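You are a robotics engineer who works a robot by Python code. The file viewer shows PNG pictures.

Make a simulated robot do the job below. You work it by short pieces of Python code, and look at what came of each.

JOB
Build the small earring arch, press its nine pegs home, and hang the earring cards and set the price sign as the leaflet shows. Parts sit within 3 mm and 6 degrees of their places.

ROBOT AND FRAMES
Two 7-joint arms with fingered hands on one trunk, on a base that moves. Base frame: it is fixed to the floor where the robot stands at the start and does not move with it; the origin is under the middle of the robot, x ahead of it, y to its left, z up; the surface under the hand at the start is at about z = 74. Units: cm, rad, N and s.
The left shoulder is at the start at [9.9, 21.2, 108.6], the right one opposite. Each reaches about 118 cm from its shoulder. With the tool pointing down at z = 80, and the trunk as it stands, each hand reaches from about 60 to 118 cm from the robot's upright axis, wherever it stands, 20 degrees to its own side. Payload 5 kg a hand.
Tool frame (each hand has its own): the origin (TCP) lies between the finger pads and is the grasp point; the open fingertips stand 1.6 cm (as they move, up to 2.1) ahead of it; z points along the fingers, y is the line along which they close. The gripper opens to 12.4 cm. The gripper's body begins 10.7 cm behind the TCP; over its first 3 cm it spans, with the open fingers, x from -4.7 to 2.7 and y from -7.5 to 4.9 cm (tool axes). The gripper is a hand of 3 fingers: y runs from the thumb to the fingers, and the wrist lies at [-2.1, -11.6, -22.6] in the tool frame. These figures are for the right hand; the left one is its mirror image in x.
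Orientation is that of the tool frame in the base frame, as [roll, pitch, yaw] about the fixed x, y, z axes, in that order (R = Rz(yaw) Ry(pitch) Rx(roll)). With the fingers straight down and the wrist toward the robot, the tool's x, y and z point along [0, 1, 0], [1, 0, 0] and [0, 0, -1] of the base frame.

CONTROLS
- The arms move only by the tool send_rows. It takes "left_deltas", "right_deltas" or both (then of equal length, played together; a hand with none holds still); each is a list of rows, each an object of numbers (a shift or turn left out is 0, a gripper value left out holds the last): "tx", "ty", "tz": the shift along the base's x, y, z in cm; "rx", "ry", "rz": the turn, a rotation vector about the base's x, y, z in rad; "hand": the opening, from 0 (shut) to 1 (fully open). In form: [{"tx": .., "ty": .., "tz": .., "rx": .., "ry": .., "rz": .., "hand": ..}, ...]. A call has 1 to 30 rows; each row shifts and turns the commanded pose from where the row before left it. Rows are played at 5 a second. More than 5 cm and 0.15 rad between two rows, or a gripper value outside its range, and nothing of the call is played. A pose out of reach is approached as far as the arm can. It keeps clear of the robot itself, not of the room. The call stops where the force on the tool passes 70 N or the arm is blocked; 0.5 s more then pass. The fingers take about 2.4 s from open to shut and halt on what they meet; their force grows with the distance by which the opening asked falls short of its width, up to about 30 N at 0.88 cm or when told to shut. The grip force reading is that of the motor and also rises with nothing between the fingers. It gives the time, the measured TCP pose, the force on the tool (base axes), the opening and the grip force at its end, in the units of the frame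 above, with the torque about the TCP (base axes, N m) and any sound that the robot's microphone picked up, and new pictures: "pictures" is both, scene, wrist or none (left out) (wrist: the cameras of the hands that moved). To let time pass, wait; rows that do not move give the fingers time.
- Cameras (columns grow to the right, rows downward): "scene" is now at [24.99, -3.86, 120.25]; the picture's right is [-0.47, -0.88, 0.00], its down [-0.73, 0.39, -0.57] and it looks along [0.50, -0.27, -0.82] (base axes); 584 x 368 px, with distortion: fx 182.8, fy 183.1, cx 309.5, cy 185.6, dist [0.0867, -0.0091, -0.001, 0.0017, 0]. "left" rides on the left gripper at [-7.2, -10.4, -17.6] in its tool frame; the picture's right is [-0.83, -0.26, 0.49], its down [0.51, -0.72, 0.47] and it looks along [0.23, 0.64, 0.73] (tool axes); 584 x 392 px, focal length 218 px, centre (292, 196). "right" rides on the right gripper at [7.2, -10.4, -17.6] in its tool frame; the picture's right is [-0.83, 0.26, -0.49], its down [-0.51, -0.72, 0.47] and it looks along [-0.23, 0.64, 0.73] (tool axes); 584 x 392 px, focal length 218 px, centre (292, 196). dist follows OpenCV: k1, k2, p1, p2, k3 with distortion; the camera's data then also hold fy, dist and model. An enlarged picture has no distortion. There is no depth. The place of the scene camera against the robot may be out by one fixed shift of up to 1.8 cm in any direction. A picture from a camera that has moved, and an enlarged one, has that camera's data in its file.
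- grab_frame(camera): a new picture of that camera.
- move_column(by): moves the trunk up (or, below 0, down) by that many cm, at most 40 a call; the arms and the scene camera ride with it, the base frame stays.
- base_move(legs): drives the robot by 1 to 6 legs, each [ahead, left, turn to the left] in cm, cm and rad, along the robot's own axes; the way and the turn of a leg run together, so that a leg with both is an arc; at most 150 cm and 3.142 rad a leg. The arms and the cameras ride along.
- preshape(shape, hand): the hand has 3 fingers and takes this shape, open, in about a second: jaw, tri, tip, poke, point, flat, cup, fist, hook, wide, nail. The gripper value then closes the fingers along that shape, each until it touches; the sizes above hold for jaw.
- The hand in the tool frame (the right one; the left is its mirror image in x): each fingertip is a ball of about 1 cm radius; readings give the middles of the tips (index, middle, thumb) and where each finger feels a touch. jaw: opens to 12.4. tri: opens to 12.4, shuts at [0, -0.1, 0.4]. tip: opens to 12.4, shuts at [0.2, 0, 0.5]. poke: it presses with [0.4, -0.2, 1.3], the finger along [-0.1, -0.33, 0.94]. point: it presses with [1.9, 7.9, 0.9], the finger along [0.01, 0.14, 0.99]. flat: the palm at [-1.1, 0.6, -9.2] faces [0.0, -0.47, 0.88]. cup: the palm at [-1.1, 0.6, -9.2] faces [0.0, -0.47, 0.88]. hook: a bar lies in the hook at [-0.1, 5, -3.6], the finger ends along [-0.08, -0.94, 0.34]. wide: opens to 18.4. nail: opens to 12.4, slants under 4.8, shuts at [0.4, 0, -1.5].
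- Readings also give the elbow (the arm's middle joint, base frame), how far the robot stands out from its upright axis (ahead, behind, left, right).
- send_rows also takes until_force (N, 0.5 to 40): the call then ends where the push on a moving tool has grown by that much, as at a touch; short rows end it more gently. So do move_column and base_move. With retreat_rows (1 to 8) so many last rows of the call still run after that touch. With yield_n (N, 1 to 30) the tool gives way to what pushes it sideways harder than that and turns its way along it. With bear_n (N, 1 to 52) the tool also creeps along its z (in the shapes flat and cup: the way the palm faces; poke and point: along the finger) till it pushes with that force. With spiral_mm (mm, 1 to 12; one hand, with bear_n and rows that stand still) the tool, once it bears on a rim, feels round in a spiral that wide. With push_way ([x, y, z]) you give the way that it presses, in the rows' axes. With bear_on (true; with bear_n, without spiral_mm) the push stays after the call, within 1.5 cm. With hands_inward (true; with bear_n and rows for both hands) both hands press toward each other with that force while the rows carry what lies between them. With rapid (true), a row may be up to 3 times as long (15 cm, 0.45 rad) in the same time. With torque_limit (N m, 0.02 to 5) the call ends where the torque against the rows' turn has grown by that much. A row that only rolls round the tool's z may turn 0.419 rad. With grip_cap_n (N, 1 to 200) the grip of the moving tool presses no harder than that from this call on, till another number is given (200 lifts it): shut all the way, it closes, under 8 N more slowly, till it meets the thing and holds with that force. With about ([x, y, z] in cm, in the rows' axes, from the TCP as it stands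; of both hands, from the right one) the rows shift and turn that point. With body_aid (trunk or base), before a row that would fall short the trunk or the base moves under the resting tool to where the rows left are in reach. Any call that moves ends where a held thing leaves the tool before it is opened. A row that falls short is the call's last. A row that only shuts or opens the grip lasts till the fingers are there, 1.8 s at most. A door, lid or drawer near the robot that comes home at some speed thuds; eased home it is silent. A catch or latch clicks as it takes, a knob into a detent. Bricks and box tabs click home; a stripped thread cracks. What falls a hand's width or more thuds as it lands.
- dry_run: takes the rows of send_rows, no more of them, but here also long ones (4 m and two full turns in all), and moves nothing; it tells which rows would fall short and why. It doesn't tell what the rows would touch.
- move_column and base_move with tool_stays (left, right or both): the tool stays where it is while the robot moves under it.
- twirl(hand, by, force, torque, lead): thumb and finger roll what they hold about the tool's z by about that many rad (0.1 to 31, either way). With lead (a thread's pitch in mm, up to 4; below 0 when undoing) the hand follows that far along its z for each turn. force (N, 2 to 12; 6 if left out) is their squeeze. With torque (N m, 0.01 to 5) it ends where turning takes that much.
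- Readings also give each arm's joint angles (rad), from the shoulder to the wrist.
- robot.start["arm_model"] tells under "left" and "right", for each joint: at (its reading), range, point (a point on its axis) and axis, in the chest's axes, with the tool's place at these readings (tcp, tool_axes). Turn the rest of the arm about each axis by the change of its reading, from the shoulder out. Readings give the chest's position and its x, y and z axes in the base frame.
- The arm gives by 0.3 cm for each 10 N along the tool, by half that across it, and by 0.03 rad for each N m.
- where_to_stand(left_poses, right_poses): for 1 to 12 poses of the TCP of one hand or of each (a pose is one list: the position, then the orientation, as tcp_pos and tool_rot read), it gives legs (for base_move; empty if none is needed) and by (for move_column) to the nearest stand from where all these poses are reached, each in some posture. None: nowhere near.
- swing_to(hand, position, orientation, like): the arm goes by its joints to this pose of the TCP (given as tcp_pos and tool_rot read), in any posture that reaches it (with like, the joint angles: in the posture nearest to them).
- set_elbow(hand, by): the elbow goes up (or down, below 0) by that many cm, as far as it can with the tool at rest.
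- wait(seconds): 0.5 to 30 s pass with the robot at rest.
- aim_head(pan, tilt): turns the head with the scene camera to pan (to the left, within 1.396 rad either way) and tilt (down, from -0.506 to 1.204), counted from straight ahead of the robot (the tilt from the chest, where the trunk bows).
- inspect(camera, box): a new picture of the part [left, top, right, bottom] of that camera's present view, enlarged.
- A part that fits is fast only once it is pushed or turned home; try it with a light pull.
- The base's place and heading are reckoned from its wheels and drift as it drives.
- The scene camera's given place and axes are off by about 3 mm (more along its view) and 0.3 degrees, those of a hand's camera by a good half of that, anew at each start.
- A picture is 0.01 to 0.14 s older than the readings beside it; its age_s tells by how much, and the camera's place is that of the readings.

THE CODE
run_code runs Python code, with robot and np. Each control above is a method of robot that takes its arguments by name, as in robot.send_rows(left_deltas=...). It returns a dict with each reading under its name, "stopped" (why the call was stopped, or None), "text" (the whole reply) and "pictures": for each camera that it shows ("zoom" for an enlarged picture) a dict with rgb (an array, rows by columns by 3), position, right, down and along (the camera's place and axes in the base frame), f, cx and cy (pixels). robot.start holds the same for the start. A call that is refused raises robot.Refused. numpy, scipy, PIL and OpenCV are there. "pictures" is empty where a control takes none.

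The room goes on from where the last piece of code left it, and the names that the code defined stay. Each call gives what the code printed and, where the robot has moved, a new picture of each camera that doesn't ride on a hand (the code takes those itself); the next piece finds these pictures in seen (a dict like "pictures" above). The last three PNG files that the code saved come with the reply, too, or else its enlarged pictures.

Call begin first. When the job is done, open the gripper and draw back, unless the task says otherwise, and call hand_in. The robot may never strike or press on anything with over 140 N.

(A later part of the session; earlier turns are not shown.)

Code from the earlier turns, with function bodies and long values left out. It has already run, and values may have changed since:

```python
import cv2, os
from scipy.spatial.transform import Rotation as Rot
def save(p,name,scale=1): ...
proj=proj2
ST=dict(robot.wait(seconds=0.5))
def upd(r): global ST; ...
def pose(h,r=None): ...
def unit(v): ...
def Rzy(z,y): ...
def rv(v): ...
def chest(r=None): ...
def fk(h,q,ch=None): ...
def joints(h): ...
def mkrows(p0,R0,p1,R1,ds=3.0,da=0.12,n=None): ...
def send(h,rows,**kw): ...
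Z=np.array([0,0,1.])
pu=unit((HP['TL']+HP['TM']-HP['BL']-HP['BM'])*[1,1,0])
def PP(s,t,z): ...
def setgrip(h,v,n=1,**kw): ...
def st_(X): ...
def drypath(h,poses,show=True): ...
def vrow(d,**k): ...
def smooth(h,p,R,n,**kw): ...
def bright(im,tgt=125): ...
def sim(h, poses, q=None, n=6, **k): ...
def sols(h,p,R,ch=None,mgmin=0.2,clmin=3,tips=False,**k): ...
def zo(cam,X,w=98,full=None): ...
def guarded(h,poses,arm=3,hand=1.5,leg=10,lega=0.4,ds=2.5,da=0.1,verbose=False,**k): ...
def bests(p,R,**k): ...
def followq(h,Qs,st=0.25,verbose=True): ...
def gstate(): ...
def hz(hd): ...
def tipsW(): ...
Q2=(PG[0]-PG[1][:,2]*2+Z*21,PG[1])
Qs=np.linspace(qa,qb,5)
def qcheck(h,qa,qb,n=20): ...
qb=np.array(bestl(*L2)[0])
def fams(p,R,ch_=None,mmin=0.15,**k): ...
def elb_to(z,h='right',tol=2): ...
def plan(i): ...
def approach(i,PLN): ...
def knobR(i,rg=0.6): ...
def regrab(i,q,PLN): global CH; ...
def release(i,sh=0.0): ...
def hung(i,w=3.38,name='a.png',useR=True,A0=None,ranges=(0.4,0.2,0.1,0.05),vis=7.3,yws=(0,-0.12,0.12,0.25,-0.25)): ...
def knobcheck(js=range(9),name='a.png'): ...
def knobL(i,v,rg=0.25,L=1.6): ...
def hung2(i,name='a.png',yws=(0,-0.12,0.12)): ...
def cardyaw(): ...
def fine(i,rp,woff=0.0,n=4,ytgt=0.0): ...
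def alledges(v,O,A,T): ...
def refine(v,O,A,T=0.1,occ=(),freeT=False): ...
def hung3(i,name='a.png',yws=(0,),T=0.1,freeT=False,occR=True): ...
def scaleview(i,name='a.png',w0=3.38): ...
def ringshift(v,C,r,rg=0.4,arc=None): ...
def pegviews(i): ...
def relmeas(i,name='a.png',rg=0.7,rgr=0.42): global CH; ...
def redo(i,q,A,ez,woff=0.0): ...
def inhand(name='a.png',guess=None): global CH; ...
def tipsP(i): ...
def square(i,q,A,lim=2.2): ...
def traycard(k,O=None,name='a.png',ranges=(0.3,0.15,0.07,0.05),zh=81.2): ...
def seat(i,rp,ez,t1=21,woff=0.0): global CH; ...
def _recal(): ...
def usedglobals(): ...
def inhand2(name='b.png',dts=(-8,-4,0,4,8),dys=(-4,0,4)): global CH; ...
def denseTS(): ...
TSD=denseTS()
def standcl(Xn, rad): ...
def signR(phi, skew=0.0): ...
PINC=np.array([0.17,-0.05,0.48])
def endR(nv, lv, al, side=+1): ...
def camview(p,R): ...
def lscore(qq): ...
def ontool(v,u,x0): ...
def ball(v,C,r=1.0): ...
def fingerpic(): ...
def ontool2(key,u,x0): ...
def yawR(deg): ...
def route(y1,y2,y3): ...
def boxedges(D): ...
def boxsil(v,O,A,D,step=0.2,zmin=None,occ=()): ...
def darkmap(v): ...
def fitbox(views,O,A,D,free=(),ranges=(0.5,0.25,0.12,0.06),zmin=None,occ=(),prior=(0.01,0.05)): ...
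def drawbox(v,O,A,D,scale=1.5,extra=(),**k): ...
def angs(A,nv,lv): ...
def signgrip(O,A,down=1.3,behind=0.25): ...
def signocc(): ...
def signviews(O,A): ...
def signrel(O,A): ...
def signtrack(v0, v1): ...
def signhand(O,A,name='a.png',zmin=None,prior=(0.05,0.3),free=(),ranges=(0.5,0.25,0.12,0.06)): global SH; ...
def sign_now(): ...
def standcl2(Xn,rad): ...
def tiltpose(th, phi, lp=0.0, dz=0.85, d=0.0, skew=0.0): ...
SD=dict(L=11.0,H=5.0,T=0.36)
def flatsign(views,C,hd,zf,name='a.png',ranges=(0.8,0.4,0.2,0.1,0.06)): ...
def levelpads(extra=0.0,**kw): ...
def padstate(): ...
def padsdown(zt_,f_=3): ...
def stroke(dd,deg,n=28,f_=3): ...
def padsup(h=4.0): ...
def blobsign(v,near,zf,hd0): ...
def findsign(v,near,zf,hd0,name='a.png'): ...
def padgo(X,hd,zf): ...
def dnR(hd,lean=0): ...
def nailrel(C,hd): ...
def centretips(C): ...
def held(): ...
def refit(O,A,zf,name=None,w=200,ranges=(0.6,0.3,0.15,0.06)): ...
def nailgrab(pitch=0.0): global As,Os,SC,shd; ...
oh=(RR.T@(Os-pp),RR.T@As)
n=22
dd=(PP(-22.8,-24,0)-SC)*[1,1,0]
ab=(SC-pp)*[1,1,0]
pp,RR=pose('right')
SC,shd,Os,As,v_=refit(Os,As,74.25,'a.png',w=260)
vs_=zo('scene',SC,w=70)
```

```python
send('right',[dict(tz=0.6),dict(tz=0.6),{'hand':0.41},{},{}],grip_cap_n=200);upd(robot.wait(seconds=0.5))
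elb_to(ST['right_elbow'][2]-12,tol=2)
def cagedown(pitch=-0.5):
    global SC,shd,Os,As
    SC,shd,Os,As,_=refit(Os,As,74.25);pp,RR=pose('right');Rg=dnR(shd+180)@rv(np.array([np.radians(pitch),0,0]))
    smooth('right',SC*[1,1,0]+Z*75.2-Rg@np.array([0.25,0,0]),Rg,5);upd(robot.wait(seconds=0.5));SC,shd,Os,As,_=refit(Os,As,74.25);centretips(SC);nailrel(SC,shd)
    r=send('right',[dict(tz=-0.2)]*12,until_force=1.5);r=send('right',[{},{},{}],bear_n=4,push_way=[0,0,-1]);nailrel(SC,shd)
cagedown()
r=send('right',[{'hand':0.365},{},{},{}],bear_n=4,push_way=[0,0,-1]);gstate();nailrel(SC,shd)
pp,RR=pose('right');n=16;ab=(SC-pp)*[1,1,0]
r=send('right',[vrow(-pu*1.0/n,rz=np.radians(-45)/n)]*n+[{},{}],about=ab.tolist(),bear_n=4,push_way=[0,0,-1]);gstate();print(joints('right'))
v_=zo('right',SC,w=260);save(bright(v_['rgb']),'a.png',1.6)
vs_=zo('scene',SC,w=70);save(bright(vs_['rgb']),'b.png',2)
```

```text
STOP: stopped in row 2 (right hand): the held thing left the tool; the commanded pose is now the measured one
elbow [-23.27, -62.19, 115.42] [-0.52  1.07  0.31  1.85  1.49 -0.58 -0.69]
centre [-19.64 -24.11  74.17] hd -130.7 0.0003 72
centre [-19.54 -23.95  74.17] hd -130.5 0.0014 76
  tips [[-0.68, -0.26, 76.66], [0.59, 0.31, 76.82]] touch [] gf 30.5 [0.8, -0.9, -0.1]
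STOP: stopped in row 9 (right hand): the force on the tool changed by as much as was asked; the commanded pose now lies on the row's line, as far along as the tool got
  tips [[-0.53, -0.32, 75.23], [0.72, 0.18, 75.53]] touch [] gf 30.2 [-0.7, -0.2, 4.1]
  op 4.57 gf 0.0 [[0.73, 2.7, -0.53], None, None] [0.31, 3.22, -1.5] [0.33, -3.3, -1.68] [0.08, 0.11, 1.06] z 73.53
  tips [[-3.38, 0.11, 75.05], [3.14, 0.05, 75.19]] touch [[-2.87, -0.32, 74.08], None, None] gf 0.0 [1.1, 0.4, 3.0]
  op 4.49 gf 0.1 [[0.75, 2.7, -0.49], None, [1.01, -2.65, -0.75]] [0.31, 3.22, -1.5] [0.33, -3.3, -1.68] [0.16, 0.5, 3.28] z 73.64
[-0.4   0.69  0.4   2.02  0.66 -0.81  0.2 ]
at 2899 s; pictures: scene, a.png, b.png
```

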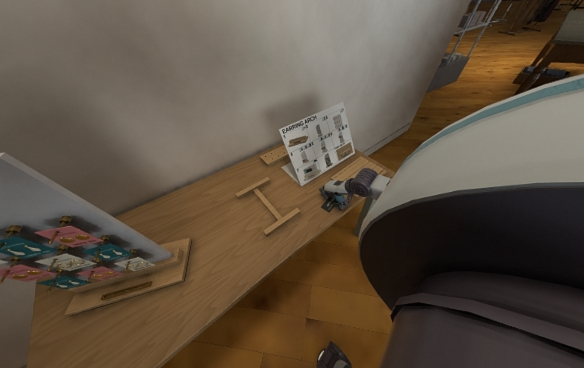

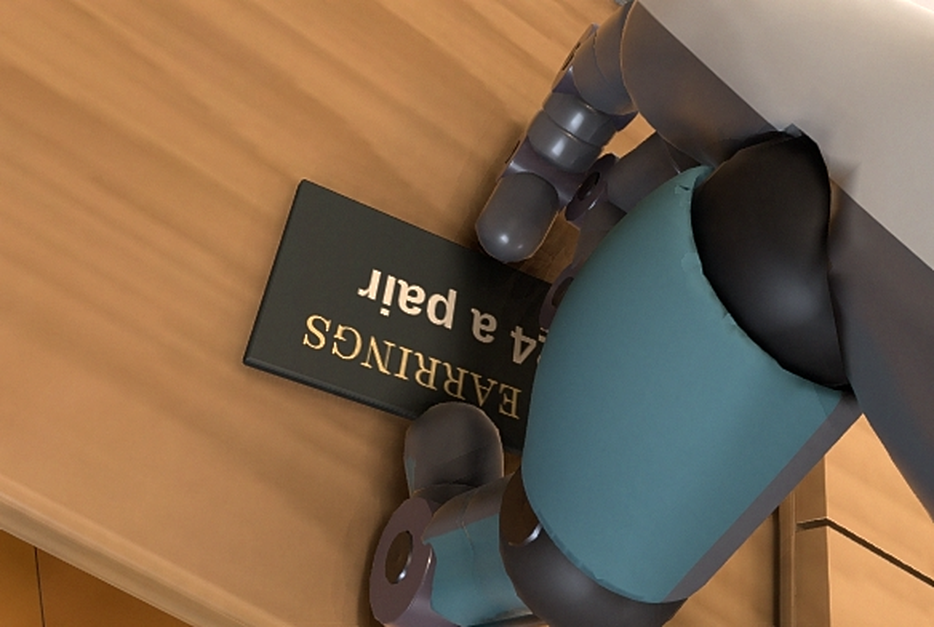

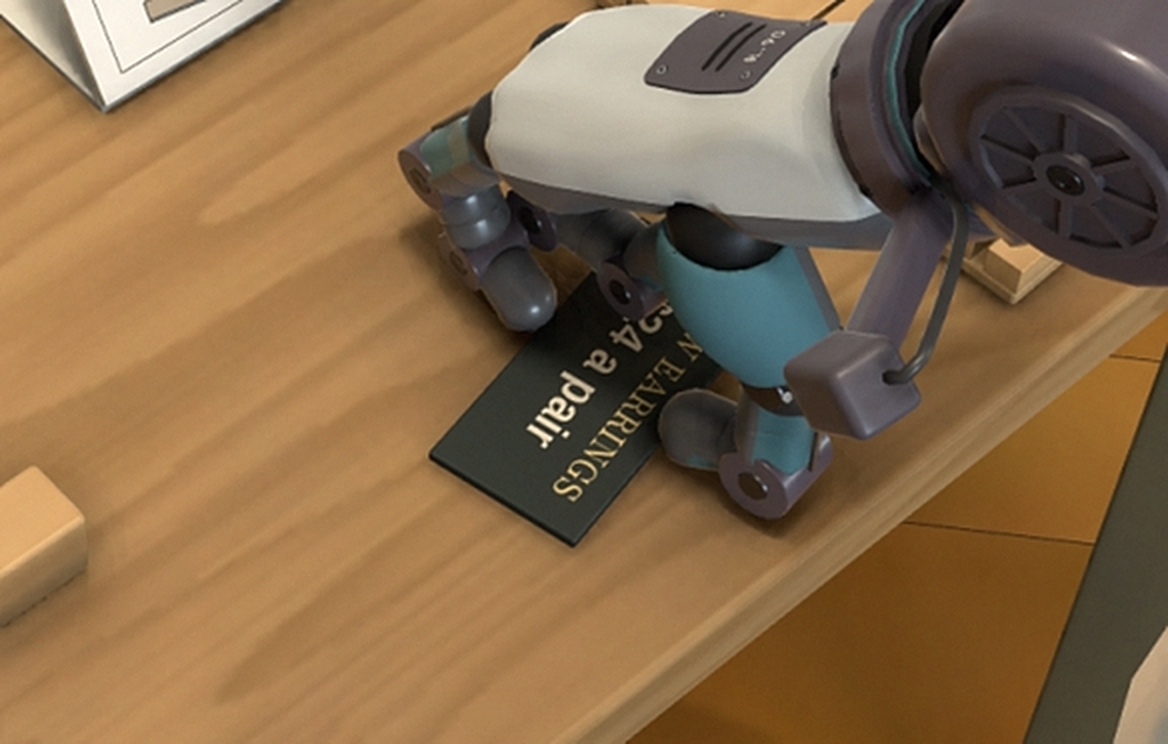

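```python
u_=hz(-167);As=np.column_stack([u_,np.cross(Z,u_),Z]);Os=tipsW()[::2].mean(0)+u_*2.5
SC,shd,Os,As,v_=refit(Os,As,74.25,'a.png',w=260);nailrel(SC,shd)
ve=zo('right',PP(-28,-18.5,74.1),w=98);im=cv2.resize(bright(ve['rgb']),None,fx=2,fy=2,interpolation=cv2.INTER_CUBIC)
for s0_ in np.arange(-28.8,-26.9,0.2):
    a_,b_=proj(ve,np.array([PP(s0_,-18.2,74.05),PP(s0_,-18.8,74.05)]))*2;cv2.line(im,(int(a_[0]),int(a_[1])),(int(b_[0]),int(b_[1])),(0,255,0),1);cv2.putText(im,'%.1f'%s0_,(int(b_[0])+3,int(b_[1])+4),0,0.35,(255,255,255),1)
save(im,'b.png');print(st_(ve['position']))
```

```text
centre [-20.14 -24.26  74.2 ] hd -167.5 0.0009 67
  tips [[-3.13, 0.31, 75.18], [3.32, -0.66, 75.28]] touch [[-2.69, -0.21, 74.17], None, [2.57, -1.24, 74.36]] gf 0.1 [0.5, 0.6, 3.6]
[-30.86 -17.83  90.82]
at 2899 s; pictures: a.png, b.png
```

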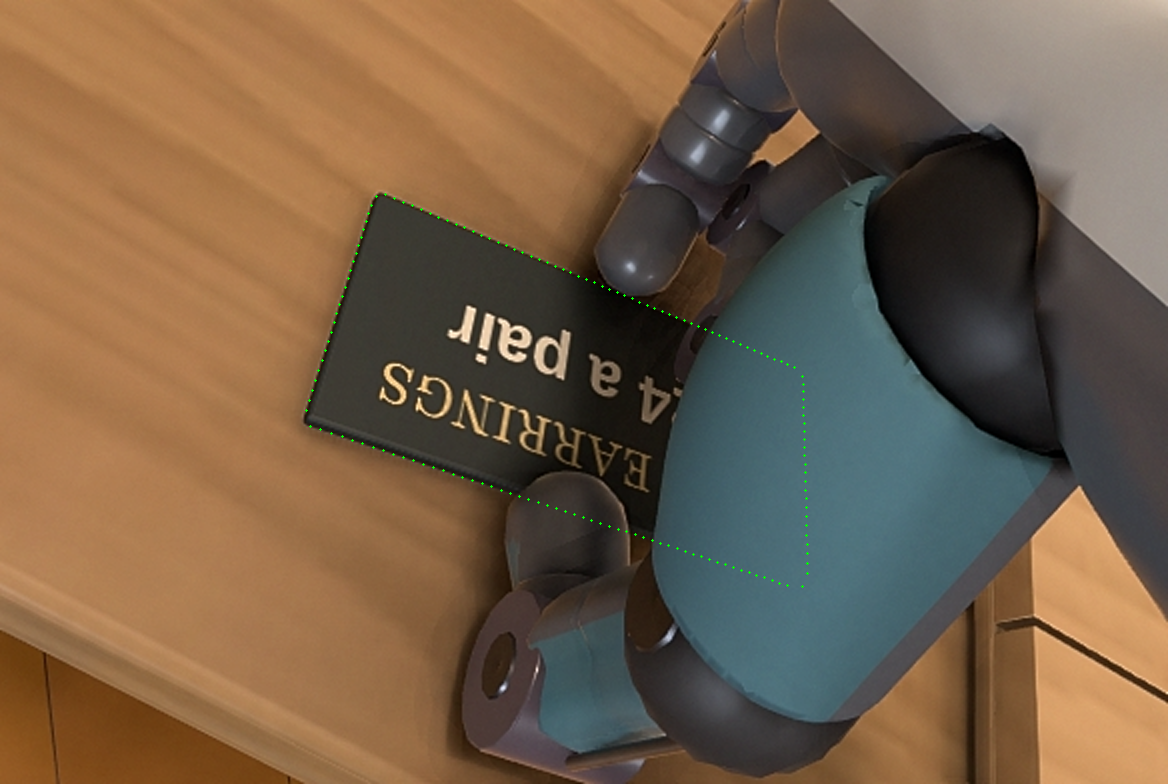

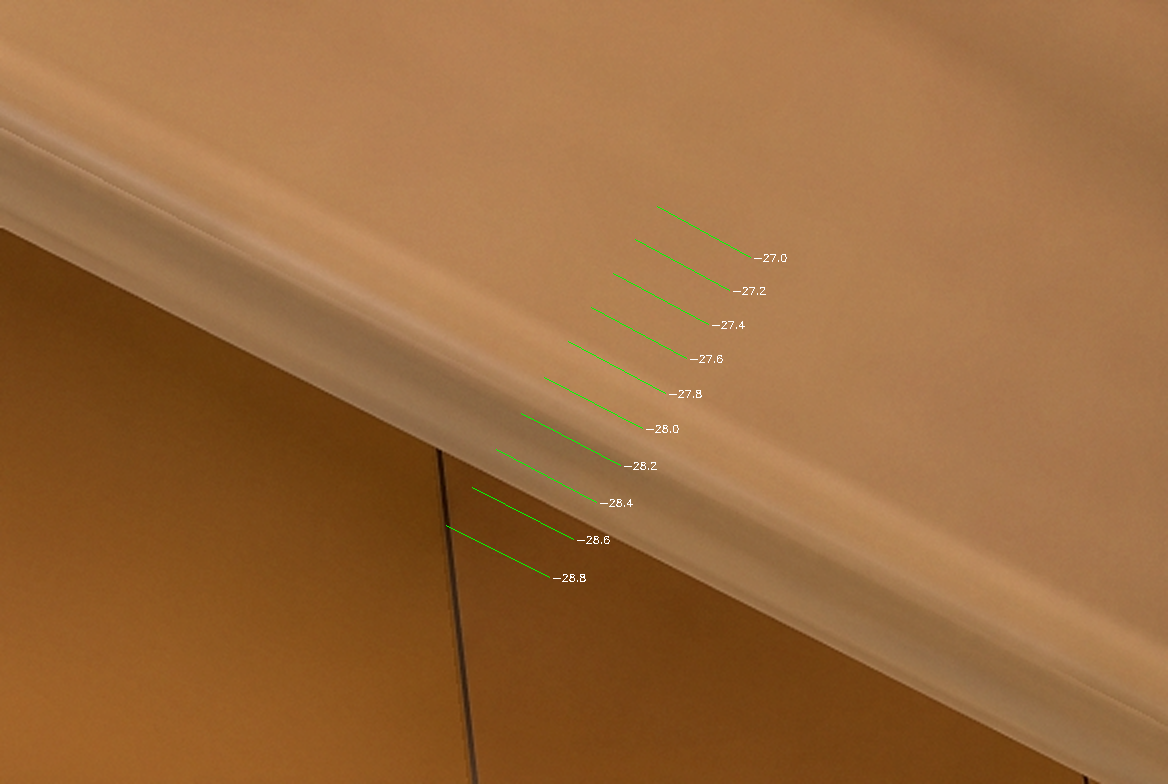

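```python
def cagemove(dd,deg,n):
    global SC,shd,Os,As
    pp,RR=pose('right');ab=(SC-pp)*[1,1,0];oh=(RR.T@(Os-pp),RR.T@As)
    r=send('right',[vrow(dd/n,rz=np.radians(deg)/n)]*n+[{},{}],about=ab.tolist(),bear_n=4,push_way=[0,0,-1])
    pp,RR=pose('right');SC,shd,Os,As,v=refit(pp+RR@oh[0],RR@oh[1],74.25,'a.png',w=260);nailrel(SC,shd);return v
cagemove(-pu*2.0,-10,10)
v_=cagemove(-pu*(st_(SC)[0]+25.9),0,14);print(joints('right'))
vs_=zo('scene',SC,w=70);save(bright(vs_['rgb']),'b.png',2)
```

```text
centre [-22.22 -24.47  74.21] hd -176.7 0.0011 64
  tips [[-3.09, 0.06, 75.07], [3.35, -1.01, 75.24]] touch [[-2.8, -0.39, 74.07], None, None] gf 0.1 [1.4, -1.2, 4.9]
centre [-25.9  -24.35  74.19] hd 177.8 0.0014 66
  tips [[-3.28, -0.03, 75.05], [3.35, -0.51, 75.16]] touch [[-2.8, -0.62, 73.89], None, None] gf 0.2 [2.0, -0.5, 4.5]
[-0.48  0.52  0.47  2.13  0.49 -0.87  0.33]
at 2906 s; pictures: scene, a.png, b.png
```

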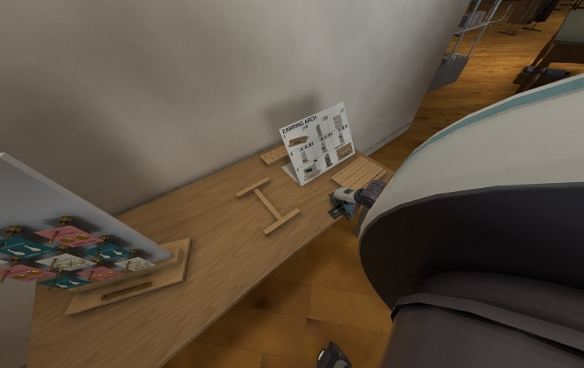

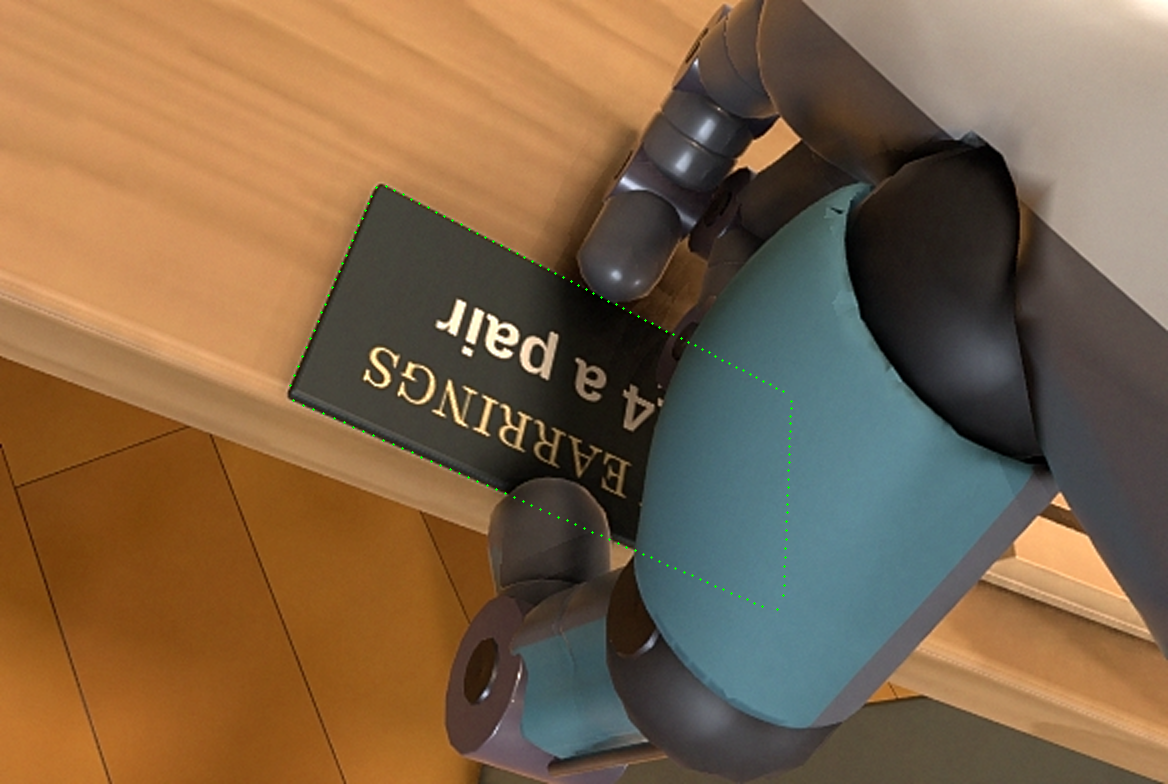

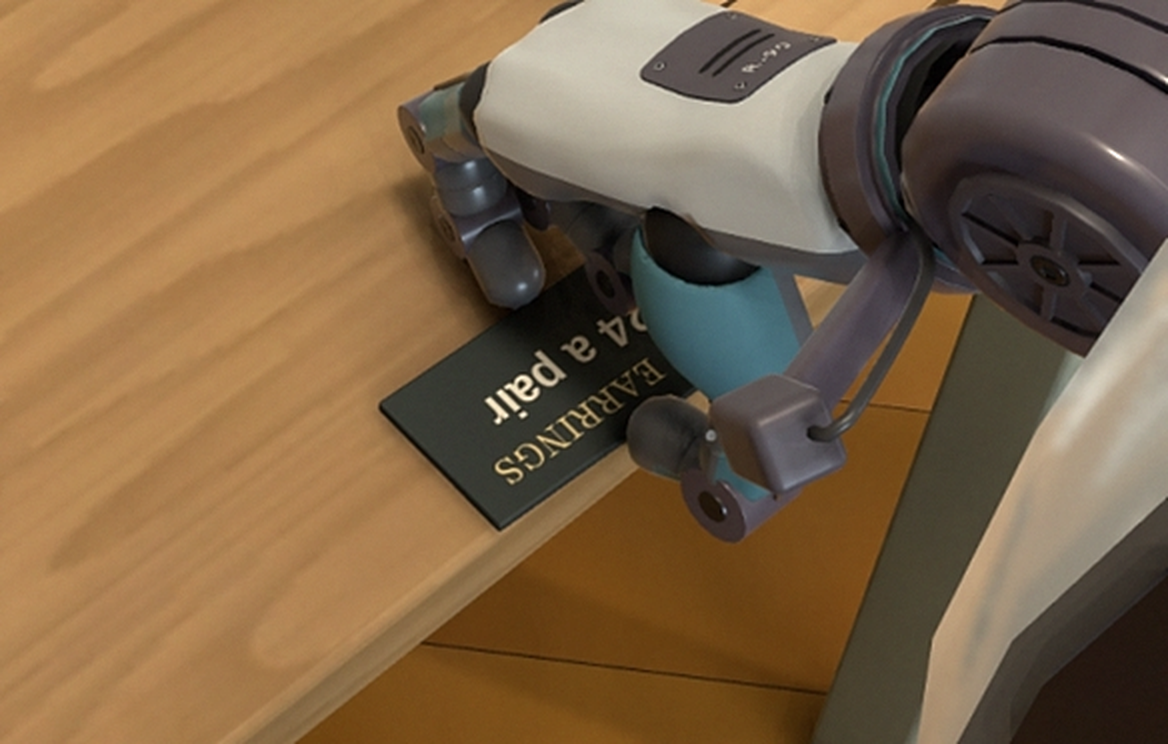

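```python
cagemove(-pu*0.9,1.5,8)
v_=cagemove(-pu*(st_(SC)[0]+27.3),0,6)
ve=zo('right',PP(-28,-19.0,74.1),w=98);im=drawbox(ve,Os,As,SD,2)
for s0_ in np.arange(-28.6,-27.1,0.2):
    a_,b_=proj(ve,np.array([PP(s0_,-17.6,74.05),PP(s0_,-18.2,74.05)]))*2;cv2.line(im,(int(a_[0]),int(a_[1])),(int(b_[0]),int(b_[1])),(0,255,0),1);cv2.putText(im,'%.1f'%s0_,(int(b_[0])+3,int(b_[1])+4),0,0.35,(255,255,255),1)
save(im,'b.png')
```

```text
centre [-26.65 -24.3   74.22] hd 177.2 0.0004 65
  tips [[-3.18, -0.2, 74.94], [3.45, -0.34, 75.17]] touch [[-2.7, -0.67, 73.92], None, None] gf 0.0 [1.4, -0.3, 3.3]
centre [-27.39 -24.28  74.17] hd 176.2 0.0004 68
  tips [[-3.18, -0.0, 75.08], [3.44, -0.09, 75.16]] touch [[-2.66, -0.51, 74.01], None, None] gf 0.1 [0.3, -0.6, 3.5]
at 2910 s; pictures: scene, a.png, b.png
```

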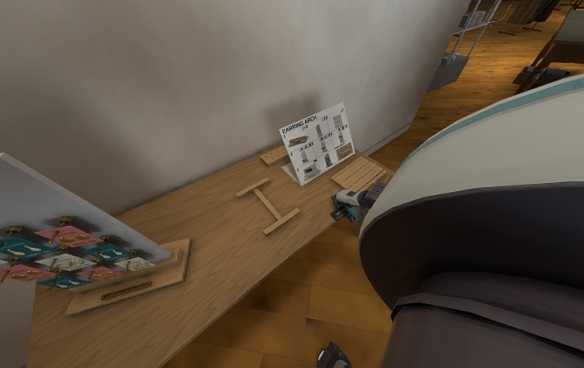

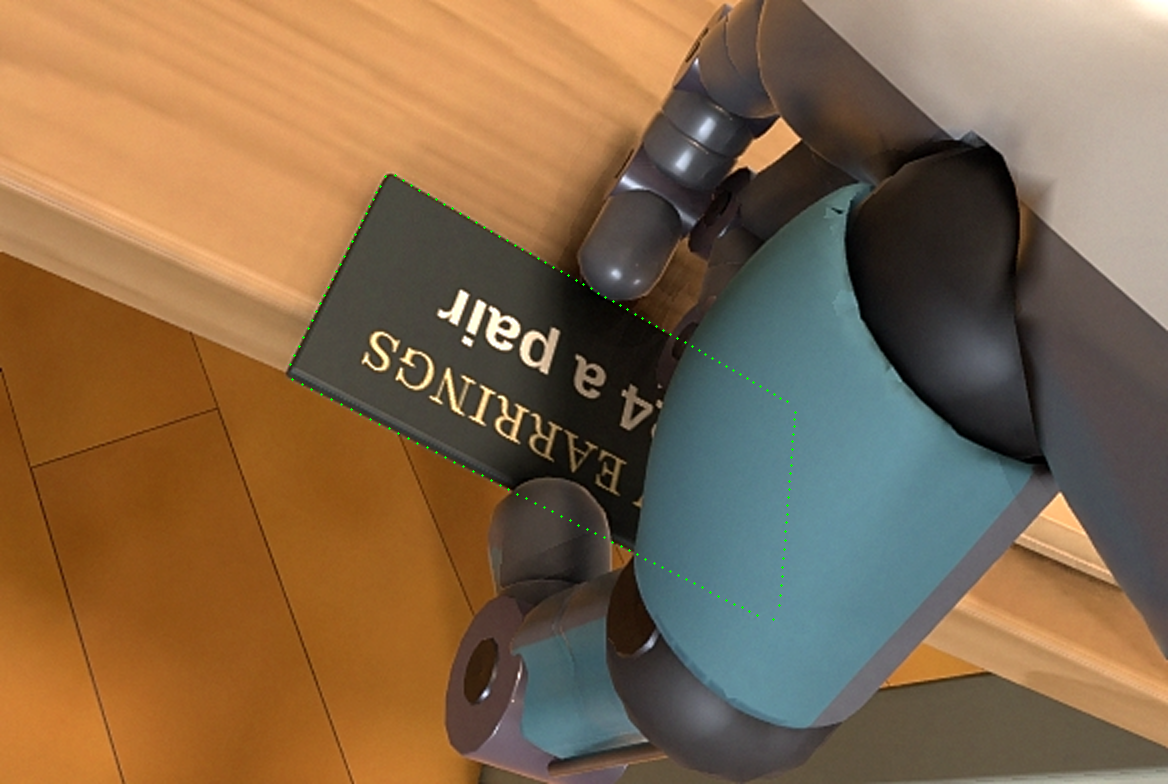

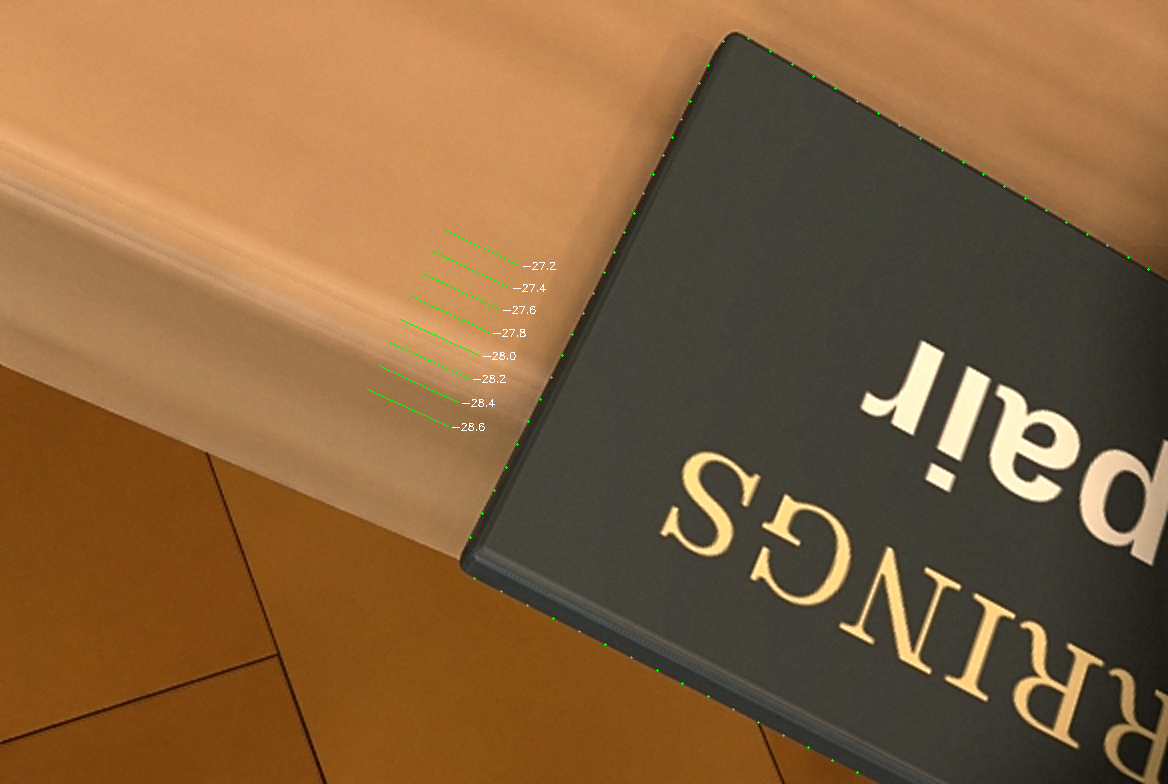

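```python
send('right',[dict(tz=0.15,hand=0.39),{},dict(tz=0.2,hand=0.41),{},dict(tz=0.4),dict(tz=0.6),dict(tz=1.5),dict(tz=2.5),dict(tz=3),{}]);upd(robot.wait(seconds=0.5))
SC,shd,Os,As,_=refit(Os,As,74.25,'a.png',w=220)
BKs=unit(np.array([0.13,0.987,0.095]))
def signpinch(O,A,phi=0.0,dz=0.8,lp=0.0):
    hd_=A[:,0]*np.cos(np.radians(phi))-A[:,1]*np.sin(np.radians(phi))
    zt_=unit(np.array([0,0,1.])-BKs*BKs[2]);T_=np.column_stack([np.cross(BKs,zt_),BKs,zt_])
    R=Rzy(-hd_,-A[:,2])@T_.T;G=O-A[:,0]*dz+A[:,1]*lp
    return G-R@PINC,R
ch=chest()
for phi in (0,8,15):
    PG=signpinch(Os,As,phi);print(phi,st_(PG[0]),PG[1].T@Z,[(f_[0],f_[1],f_[2],f_[3],f_[5],f_[6]) for f_ in fams(*PG,mmin=0.1,pegs=False)])
PG=signpinch(Os,As,10);pp,RR=pose('right');print(joints('right'),np.linalg.norm(Rot.from_matrix(PG[1]@RR.T).as_rotvec()))
```

```text
centre [-27.27 -24.25  74.18] hd 176.2 0.0052 106
0 [-29.43 -23.93  74.25] [-0.13 -0.98 -0.12] [('A', [0.98, 1.49, -2.14, 2.13, -0.83, -1.02, -0.59], 0.38, 21.1, np.float64(94.0), np.float64(126.0)), ('B', [0.98, 1.49, -2.14, 2.13, 2.31, 1.02, 2.55], 0.38, 21.1, np.float64(94.0), np.float64(126.0))]
8 [-29.4  -23.86  74.25] [-0.12 -0.99 -0.12] [('A', [0.89, 1.45, -2.03, 2.16, -0.69, -1.13, -0.6], 0.35, 20.6, np.float64(100.0), np.float64(125.0)), ('B', [0.89, 1.45, -2.03, 2.16, 2.45, 1.13, 2.54], 0.35, 20.6, np.float64(95.0), np.float64(125.0))]
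15 [-29.36 -23.81  74.25] [-0.12 -0.99 -0.12] [('A', [0.87, 1.41, -1.99, 2.18, -0.58, -1.23, -0.59], 0.34, 20.0, np.float64(97.0), np.float64(124.0)), ('B', [-0.44, 1.31, -0.53, 2.18, 2.54, 1.07, 2.29], 0.32, 20.0, np.float64(109.0), np.float64(124.0))]
[-0.59  0.56  0.61  2.29  0.6  -0.96  0.34] 2.9226011030021564
at 2912 s; pictures: scene, a.png
```

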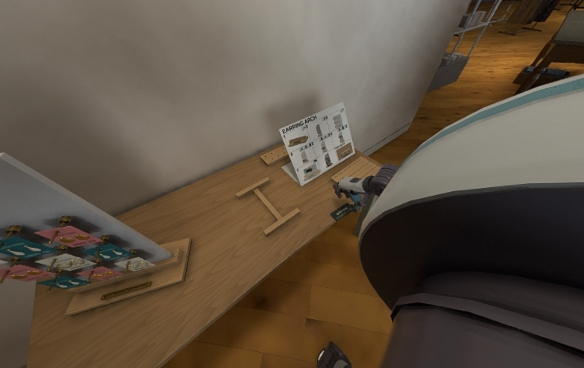

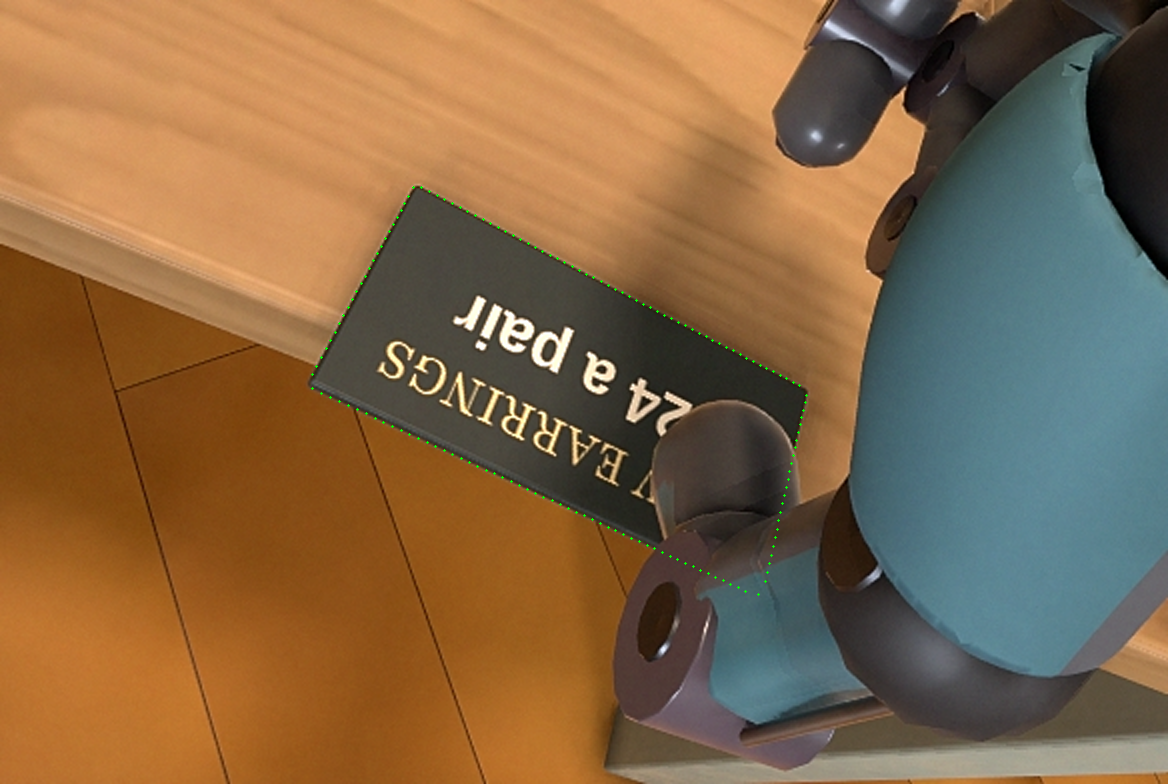

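```python
pp,RR=pose('right');guarded('right',[(PP(-22,-24,95),RR)],arm=5,hand=2,leg=10)
upd(robot.preshape(shape='tip',hand='right'));setgrip('right',0.2,n=2,grip_cap_n=12);gstate()
Q2=(PG[0]-PG[1][:,2]*2+Z*19,PG[1]);qb=np.array(bests(*Q2)[0]);print(joints('right'),bests(*Q2),fams(*Q2,pegs=False))
print(qcheck('right',joints('right'),qb))
Qs=np.linspace(joints('right'),qb,5);print([st_(fk('right',q_)[0]).round(0).tolist() for q_ in Qs]);print(drypath('right',[fk('right',q_)[:2] for q_ in Qs[1:]]))
```

```text
op 2.7 gf 0.2 None [0.16, 2.08, 0.49] [0.01, -2.2, 0.31] [-0.13, -0.18, 0.12] z 95.06
Traceback (most recent call last):
  File "code489", line 3, in <module>
    Q2=(PG[0]-PG[1][:,2]*2+Z*19,PG[1]);qb=np.array(bests(*Q2)[0]);print(joints('right'),bests(*Q2),fams(*Q2,pegs=False))
                                                   ~~~~~~~~~~^^^
TypeError: 'NoneType' object is not subscriptable
at 2918 s; pictures: scene
```

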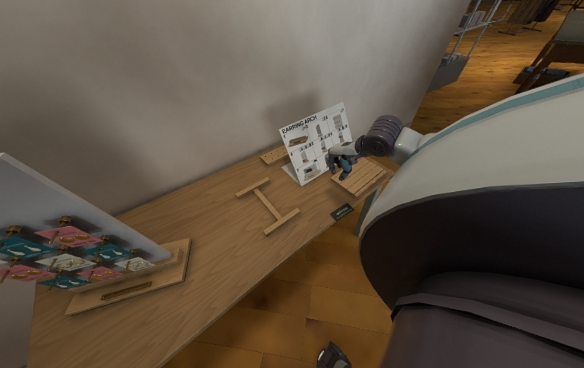

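```python
ch=chest();print(joints('right'))
for d_ in ((10,16),(6,12),(0,12),(-3,9),(-5,6),(-5,3),(-5,0),(-3.5,0)):
    Q_=(PG[0]+pu*d_[0]+Z*d_[1],PG[1]);print(d_,[(f_[0],f_[1],f_[2],f_[3],f_[5],f_[6]) for f_ in fams(*Q_,mmin=0.05,pegs=False)])
```

```text
[-0.49  0.76  0.77  2.38  0.77 -1.23  0.47]
(10, 16) [('A', [-0.98, 1.16, 0.48, 2.39, -0.08, -0.88, -1.45], 0.12, 27.0, np.float64(91.0), np.float64(145.0)), ('B', [-0.28, 0.16, 0.6, 2.39, -2.74, 1.12, 0.24], 0.12, 11.3, np.float64(89.0), np.float64(145.0))]
(6, 12) [('A', [-0.98, 1.14, 0.34, 2.37, -0.27, -0.86, -1.34], 0.14, 25.2, np.float64(95.0), np.float64(139.0)), ('B', [-0.34, 0.04, 0.62, 2.37, -2.71, 1.01, 0.12], 0.14, 7.8, np.float64(91.0), np.float64(139.0))]
(0, 12) [('A', [2.7, 1.38, 2.45, 2.42, -0.61, -1.21, -0.55], 0.09, 27.6, np.float64(100.0), np.float64(137.0)), ('B', [2.7, 1.38, 2.45, 2.42, 2.53, 1.21, 2.59], 0.09, 27.6, np.float64(95.0), np.float64(137.0))]
(-3, 9) [('A', [2.69, 1.49, 2.41, 2.38, -0.69, -1.22, -0.6], 0.13, 25.9, np.float64(101.0), np.float64(133.0)), ('B', [2.69, 1.49, 2.41, 2.38, 2.45, 1.22, 2.55], 0.13, 25.9, np.float64(97.0), np.float64(133.0))]
(-5, 6) [('A', [0.92, 1.56, -2.13, 2.33, -0.74, -1.22, -0.62], 0.19, 25.0, np.float64(98.0), np.float64(129.0)), ('B', [0.92, 1.56, -2.13, 2.33, 2.4, 1.22, 2.53], 0.19, 25.0, np.float64(98.0), np.float64(129.0))]
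(-5, 3) [('A', [1.01, 1.48, -2.25, 2.26, -0.74, -1.25, -0.57], 0.25, 25.5, np.float64(98.0), np.float64(126.0)), ('B', [1.01, 1.48, -2.25, 2.26, 2.4, 1.24, 2.57], 0.25, 25.5, np.float64(98.0), np.float64(126.0))]
(-5, 0) [('A', [0.74, 1.44, -1.98, 2.19, -0.75, -1.24, -0.56], 0.32, 24.8, np.float64(97.0), np.float64(124.0)), ('B', [0.74, 1.44, -1.98, 2.19, 2.39, 1.24, 2.58], 0.32, 24.8, np.float64(97.0), np.float64(124.0))]
(-3.5, 0) [('A', [0.98, 1.42, -2.21, 2.18, -0.72, -1.24, -0.54], 0.33, 23.5, np.float64(96.0), np.float64(124.0)), ('B', [0.98, 1.42, -2.21, 2.18, 2.43, 1.24, 2.6], 0.33, 23.5, np.float64(96.0), np.float64(124.0))]
at 2918 s; pictures: none, as the robot has not moved
```

```python
Q2=(PG[0]+pu*12+Z*12,PG[1]);Q_,mg_,cl_=sols('right',*Q2,mgmin=0.15,pegs=False);qb=Q_[np.linalg.norm(Q_-joints('right'),axis=1).argmin()];print(qb,qcheck('right',joints('right'),qb))
Qs=np.linspace(joints('right'),qb,5);print([st_(fk('right',q_)[0]).round(0).tolist() for q_ in Qs]);ok_=drypath('right',[fk('right',q_)[:2] for q_ in Qs[1:]])
if ok_ and min(qcheck('right',joints('right'),qb)[:2])>3:
    followq('right',Qs);print(ST['right_elbow'])
    AP_=[(PG[0]+Z*9,PG[1]),(PG[0]-pu*5+Z*6,PG[1]),(PG[0]-PG[1][:,2]*4.5,PG[1])]
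    print(sim('right',AP_+[PG],pegs=False));drypath('right',AP_+[PG])
```

```text
[-0.97  1.36  0.35  2.3  -0.21 -0.9  -1.18] (22.6, 7.4, [[9.0, -76.0, 95.0], [10.0, -79.0, 93.0], [12.0, -81.0, 91.0], [13.0, -82.0, 90.0], [14.0, -81.0, 90.0], [14.0, -79.0, 89.0], [13.0, -76.0, 87.0]])
[[-22.0, -24.0, 95.0], [-21.0, -28.0, 92.0], [-19.0, -30.0, 90.0], [-18.0, -29.0, 89.0], [-17.0, -24.0, 86.0]]
every row is in reach
[-0.65  0.94  0.68  2.36  0.52 -1.13  0.09] [-0.61  0.91  0.67  2.36  0.53 -1.15  0.05] (33.1, 19.2)
[-0.82  1.12  0.61  2.34  0.27 -1.04 -0.27] [-0.73  1.06  0.56  2.34  0.28 -1.06 -0.36] (29.9, 14.8)
[-0.83  1.2   0.43  2.31  0.03 -0.98 -0.78] [-0.85  1.21  0.46  2.32  0.04 -0.98 -0.77] (25.7, 10.9)
[-0.86  1.27  0.3   2.3  -0.16 -0.87 -1.31] [-0.97  1.36  0.35  2.3  -0.21 -0.9  -1.18] (22.7, 7.4)
[-19.79, -65.08, 124.78]
{'arm': 20.5, 'hand': 4.0, 'mg': 0.14, 'err': 0.0, 'q': array([-0.75,  0.93,  0.  ,  2.16, -0.56, -0.73, -1.31])}
every row is in reach
at 2928 s; pictures: scene
```

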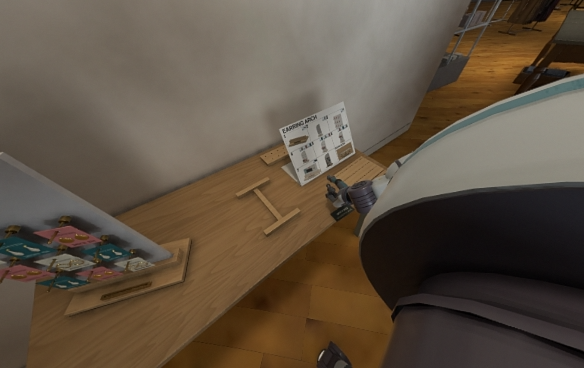

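```python
guarded('right',AP_[:2],arm=5,hand=2.5,leg=8,lega=0.45);smooth('right',*AP_[2],8);upd(robot.wait(seconds=0.7));gstate();print(joints('right'),ST['right_elbow'])
def pinchocc():
    pp,RR=pose('right');T_=np.array(ST['right_fingertips']);S_=TSD.copy();w_=np.clip((S_[:,2]+10.5)/11,0,1)
    S_[:,1]+=np.where(S_[:,1]>0,T_[0,1]-1.08,T_[2,1]+1.18)*w_
    return [(pp+RR@x_[:3],x_[3]+0.25) for x_ in S_ if x_[2]>-14 and abs(x_[0])<3]
def signfit(O,A,name='a.png',w=190,prior=(0.02,0.3),ranges=(0.5,0.25,0.12,0.06),zmin=None):
    v=zo('right',O-A[:,0]*2.3,w=w);O2,A2,_,e_,ni_=fitbox([v],O,A,SD,ranges=ranges,occ=pinchocc(),prior=prior,zmin=zmin)
    if name: save(drawbox(v,O2,A2,SD,2,occ=pinchocc()),name)
    print('top mid',st_(O2).round(2),'normal',A2[:,2].round(3),round(e_,4),ni_);return O2,A2,v
O2,A2,v_=signfit(Os,As,prior=(0.02,2.0));print(st_(Os));signrel(O2,A2);signrel(Os,As)
vs_=zo('scene',Os,w=70);save(drawbox(vs_,Os,As,SD,1.6),'b.png')
```

```text
op 2.75 gf 0.0 None [0.24, 2.2, 0.53] [0.02, -2.29, 0.28] [-0.28, -0.09, -0.07] z 74.8
[-0.83  0.86  0.01  2.21 -0.64 -0.73 -1.31] [-35.92, -56.63, 116.25]
top mid [-30.22 -24.03  74.66] normal [ 0.02 -0.01  1.  ] 0.0005 88
[-29.76 -24.08  74.24]
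  tips [[3.12, -1.06, -2.19], [3.0, -0.68, 2.3]] touch []
  tips [[3.58, -1.08, -1.79], [3.47, -0.69, 2.7]] touch []
at 2933 s; pictures: scene, a.png, b.png
```

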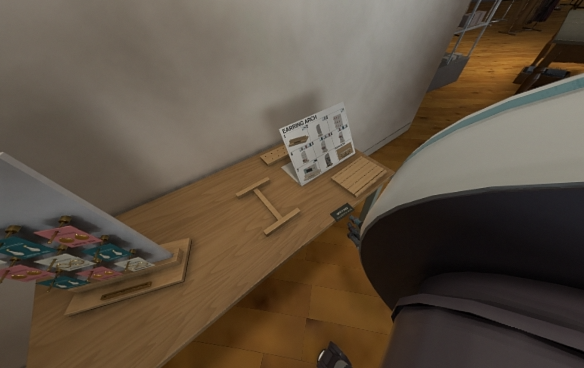

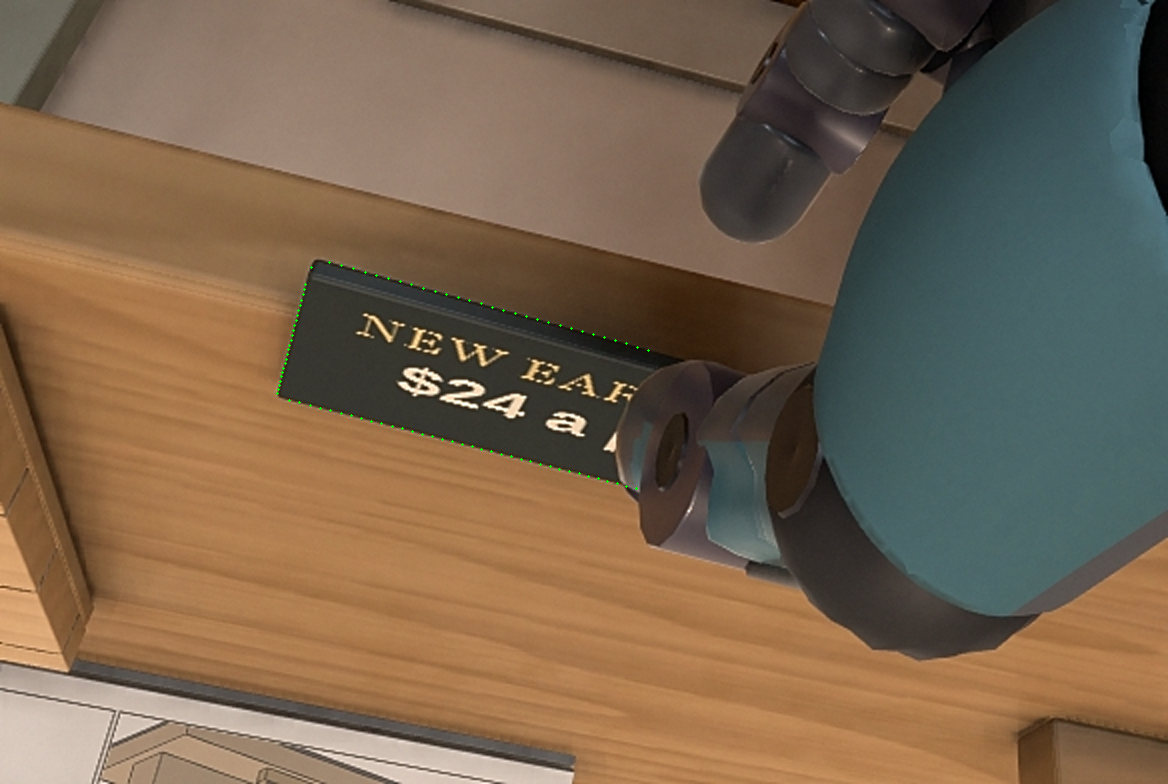

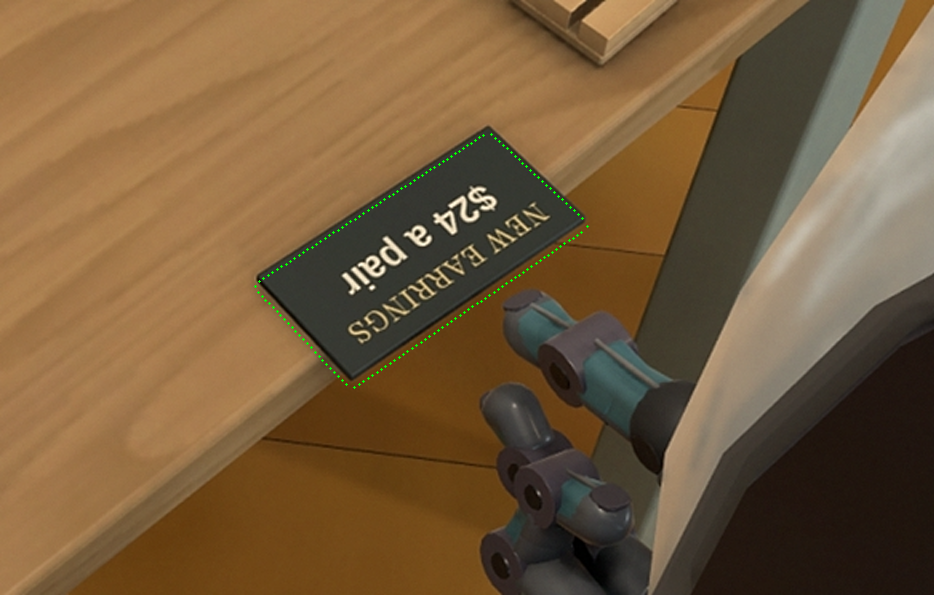

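```python
d_=unit(O2-v_['position']);Om=O2+d_*((Os-O2)@pu)/(d_@pu);Om=Om*0.5+Os*0.5;print(st_(Om))
PG=signpinch(Om,As,10);smooth('right',PG[0]-PG[1][:,2]*1.8,PG[1],7);upd(robot.wait(seconds=0.5))
O3,A3,v3=signfit(Om,As,prior=(0.05,2.0),name=None);signrel(O3,A3)
pp,RR=pose('right');r=send('right',mkrows(pp,PG[1],PG[0]+pu*0.7,PG[1],ds=0.2),until_force=1.5);upd(robot.wait(seconds=0.5));gstate();print([st_(x_).round(2).tolist() for x_ in tipsW()])
O3,A3,v3=signfit(Om,As,prior=(0.05,2.0));signrel(O3,A3);signrel(Om,As)
vs_=zo('scene',Os,w=60);save(drawbox(vs_,Om,As,SD,1.6),'b.png')
```

```text
[-29.76 -24.02  74.33]
top mid [-29.82 -24.02  74.45] normal [ 0.01 -0.    1.  ] 0.003 88
  tips [[1.14, -0.57, -2.16], [0.98, -0.2, 2.32]] touch []
STOP: stopped in row 11 (right hand): the force on the tool changed by as much as was asked; the commanded pose now lies on the row's line, as far along as the tool got
  op 2.54 gf 0.1 [[-0.51, 2.27, 1.5], None, None] [0.28, 2.24, 0.46] [0.02, -2.29, 0.28] [-2.39, -0.13, 0.49] z 74.45
[[-29.36, -23.85, 72.15], [-34.73, -21.25, 75.67], [-29.08, -24.22, 76.67]]
top mid [-29.84 -24.04  74.49] normal [ 0.01 -0.    1.  ] 0.0011 78
  tips [[-0.49, -0.23, -2.33], [-0.74, 0.13, 2.19]] touch [[-1.66, -0.82, -2.37], None, None]
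  tips [[-0.44, -0.21, -2.17], [-0.64, 0.16, 2.36]] touch [[-1.61, -0.8, -2.19], None, None]
at 2939 s; pictures: scene, a.png, b.png
```

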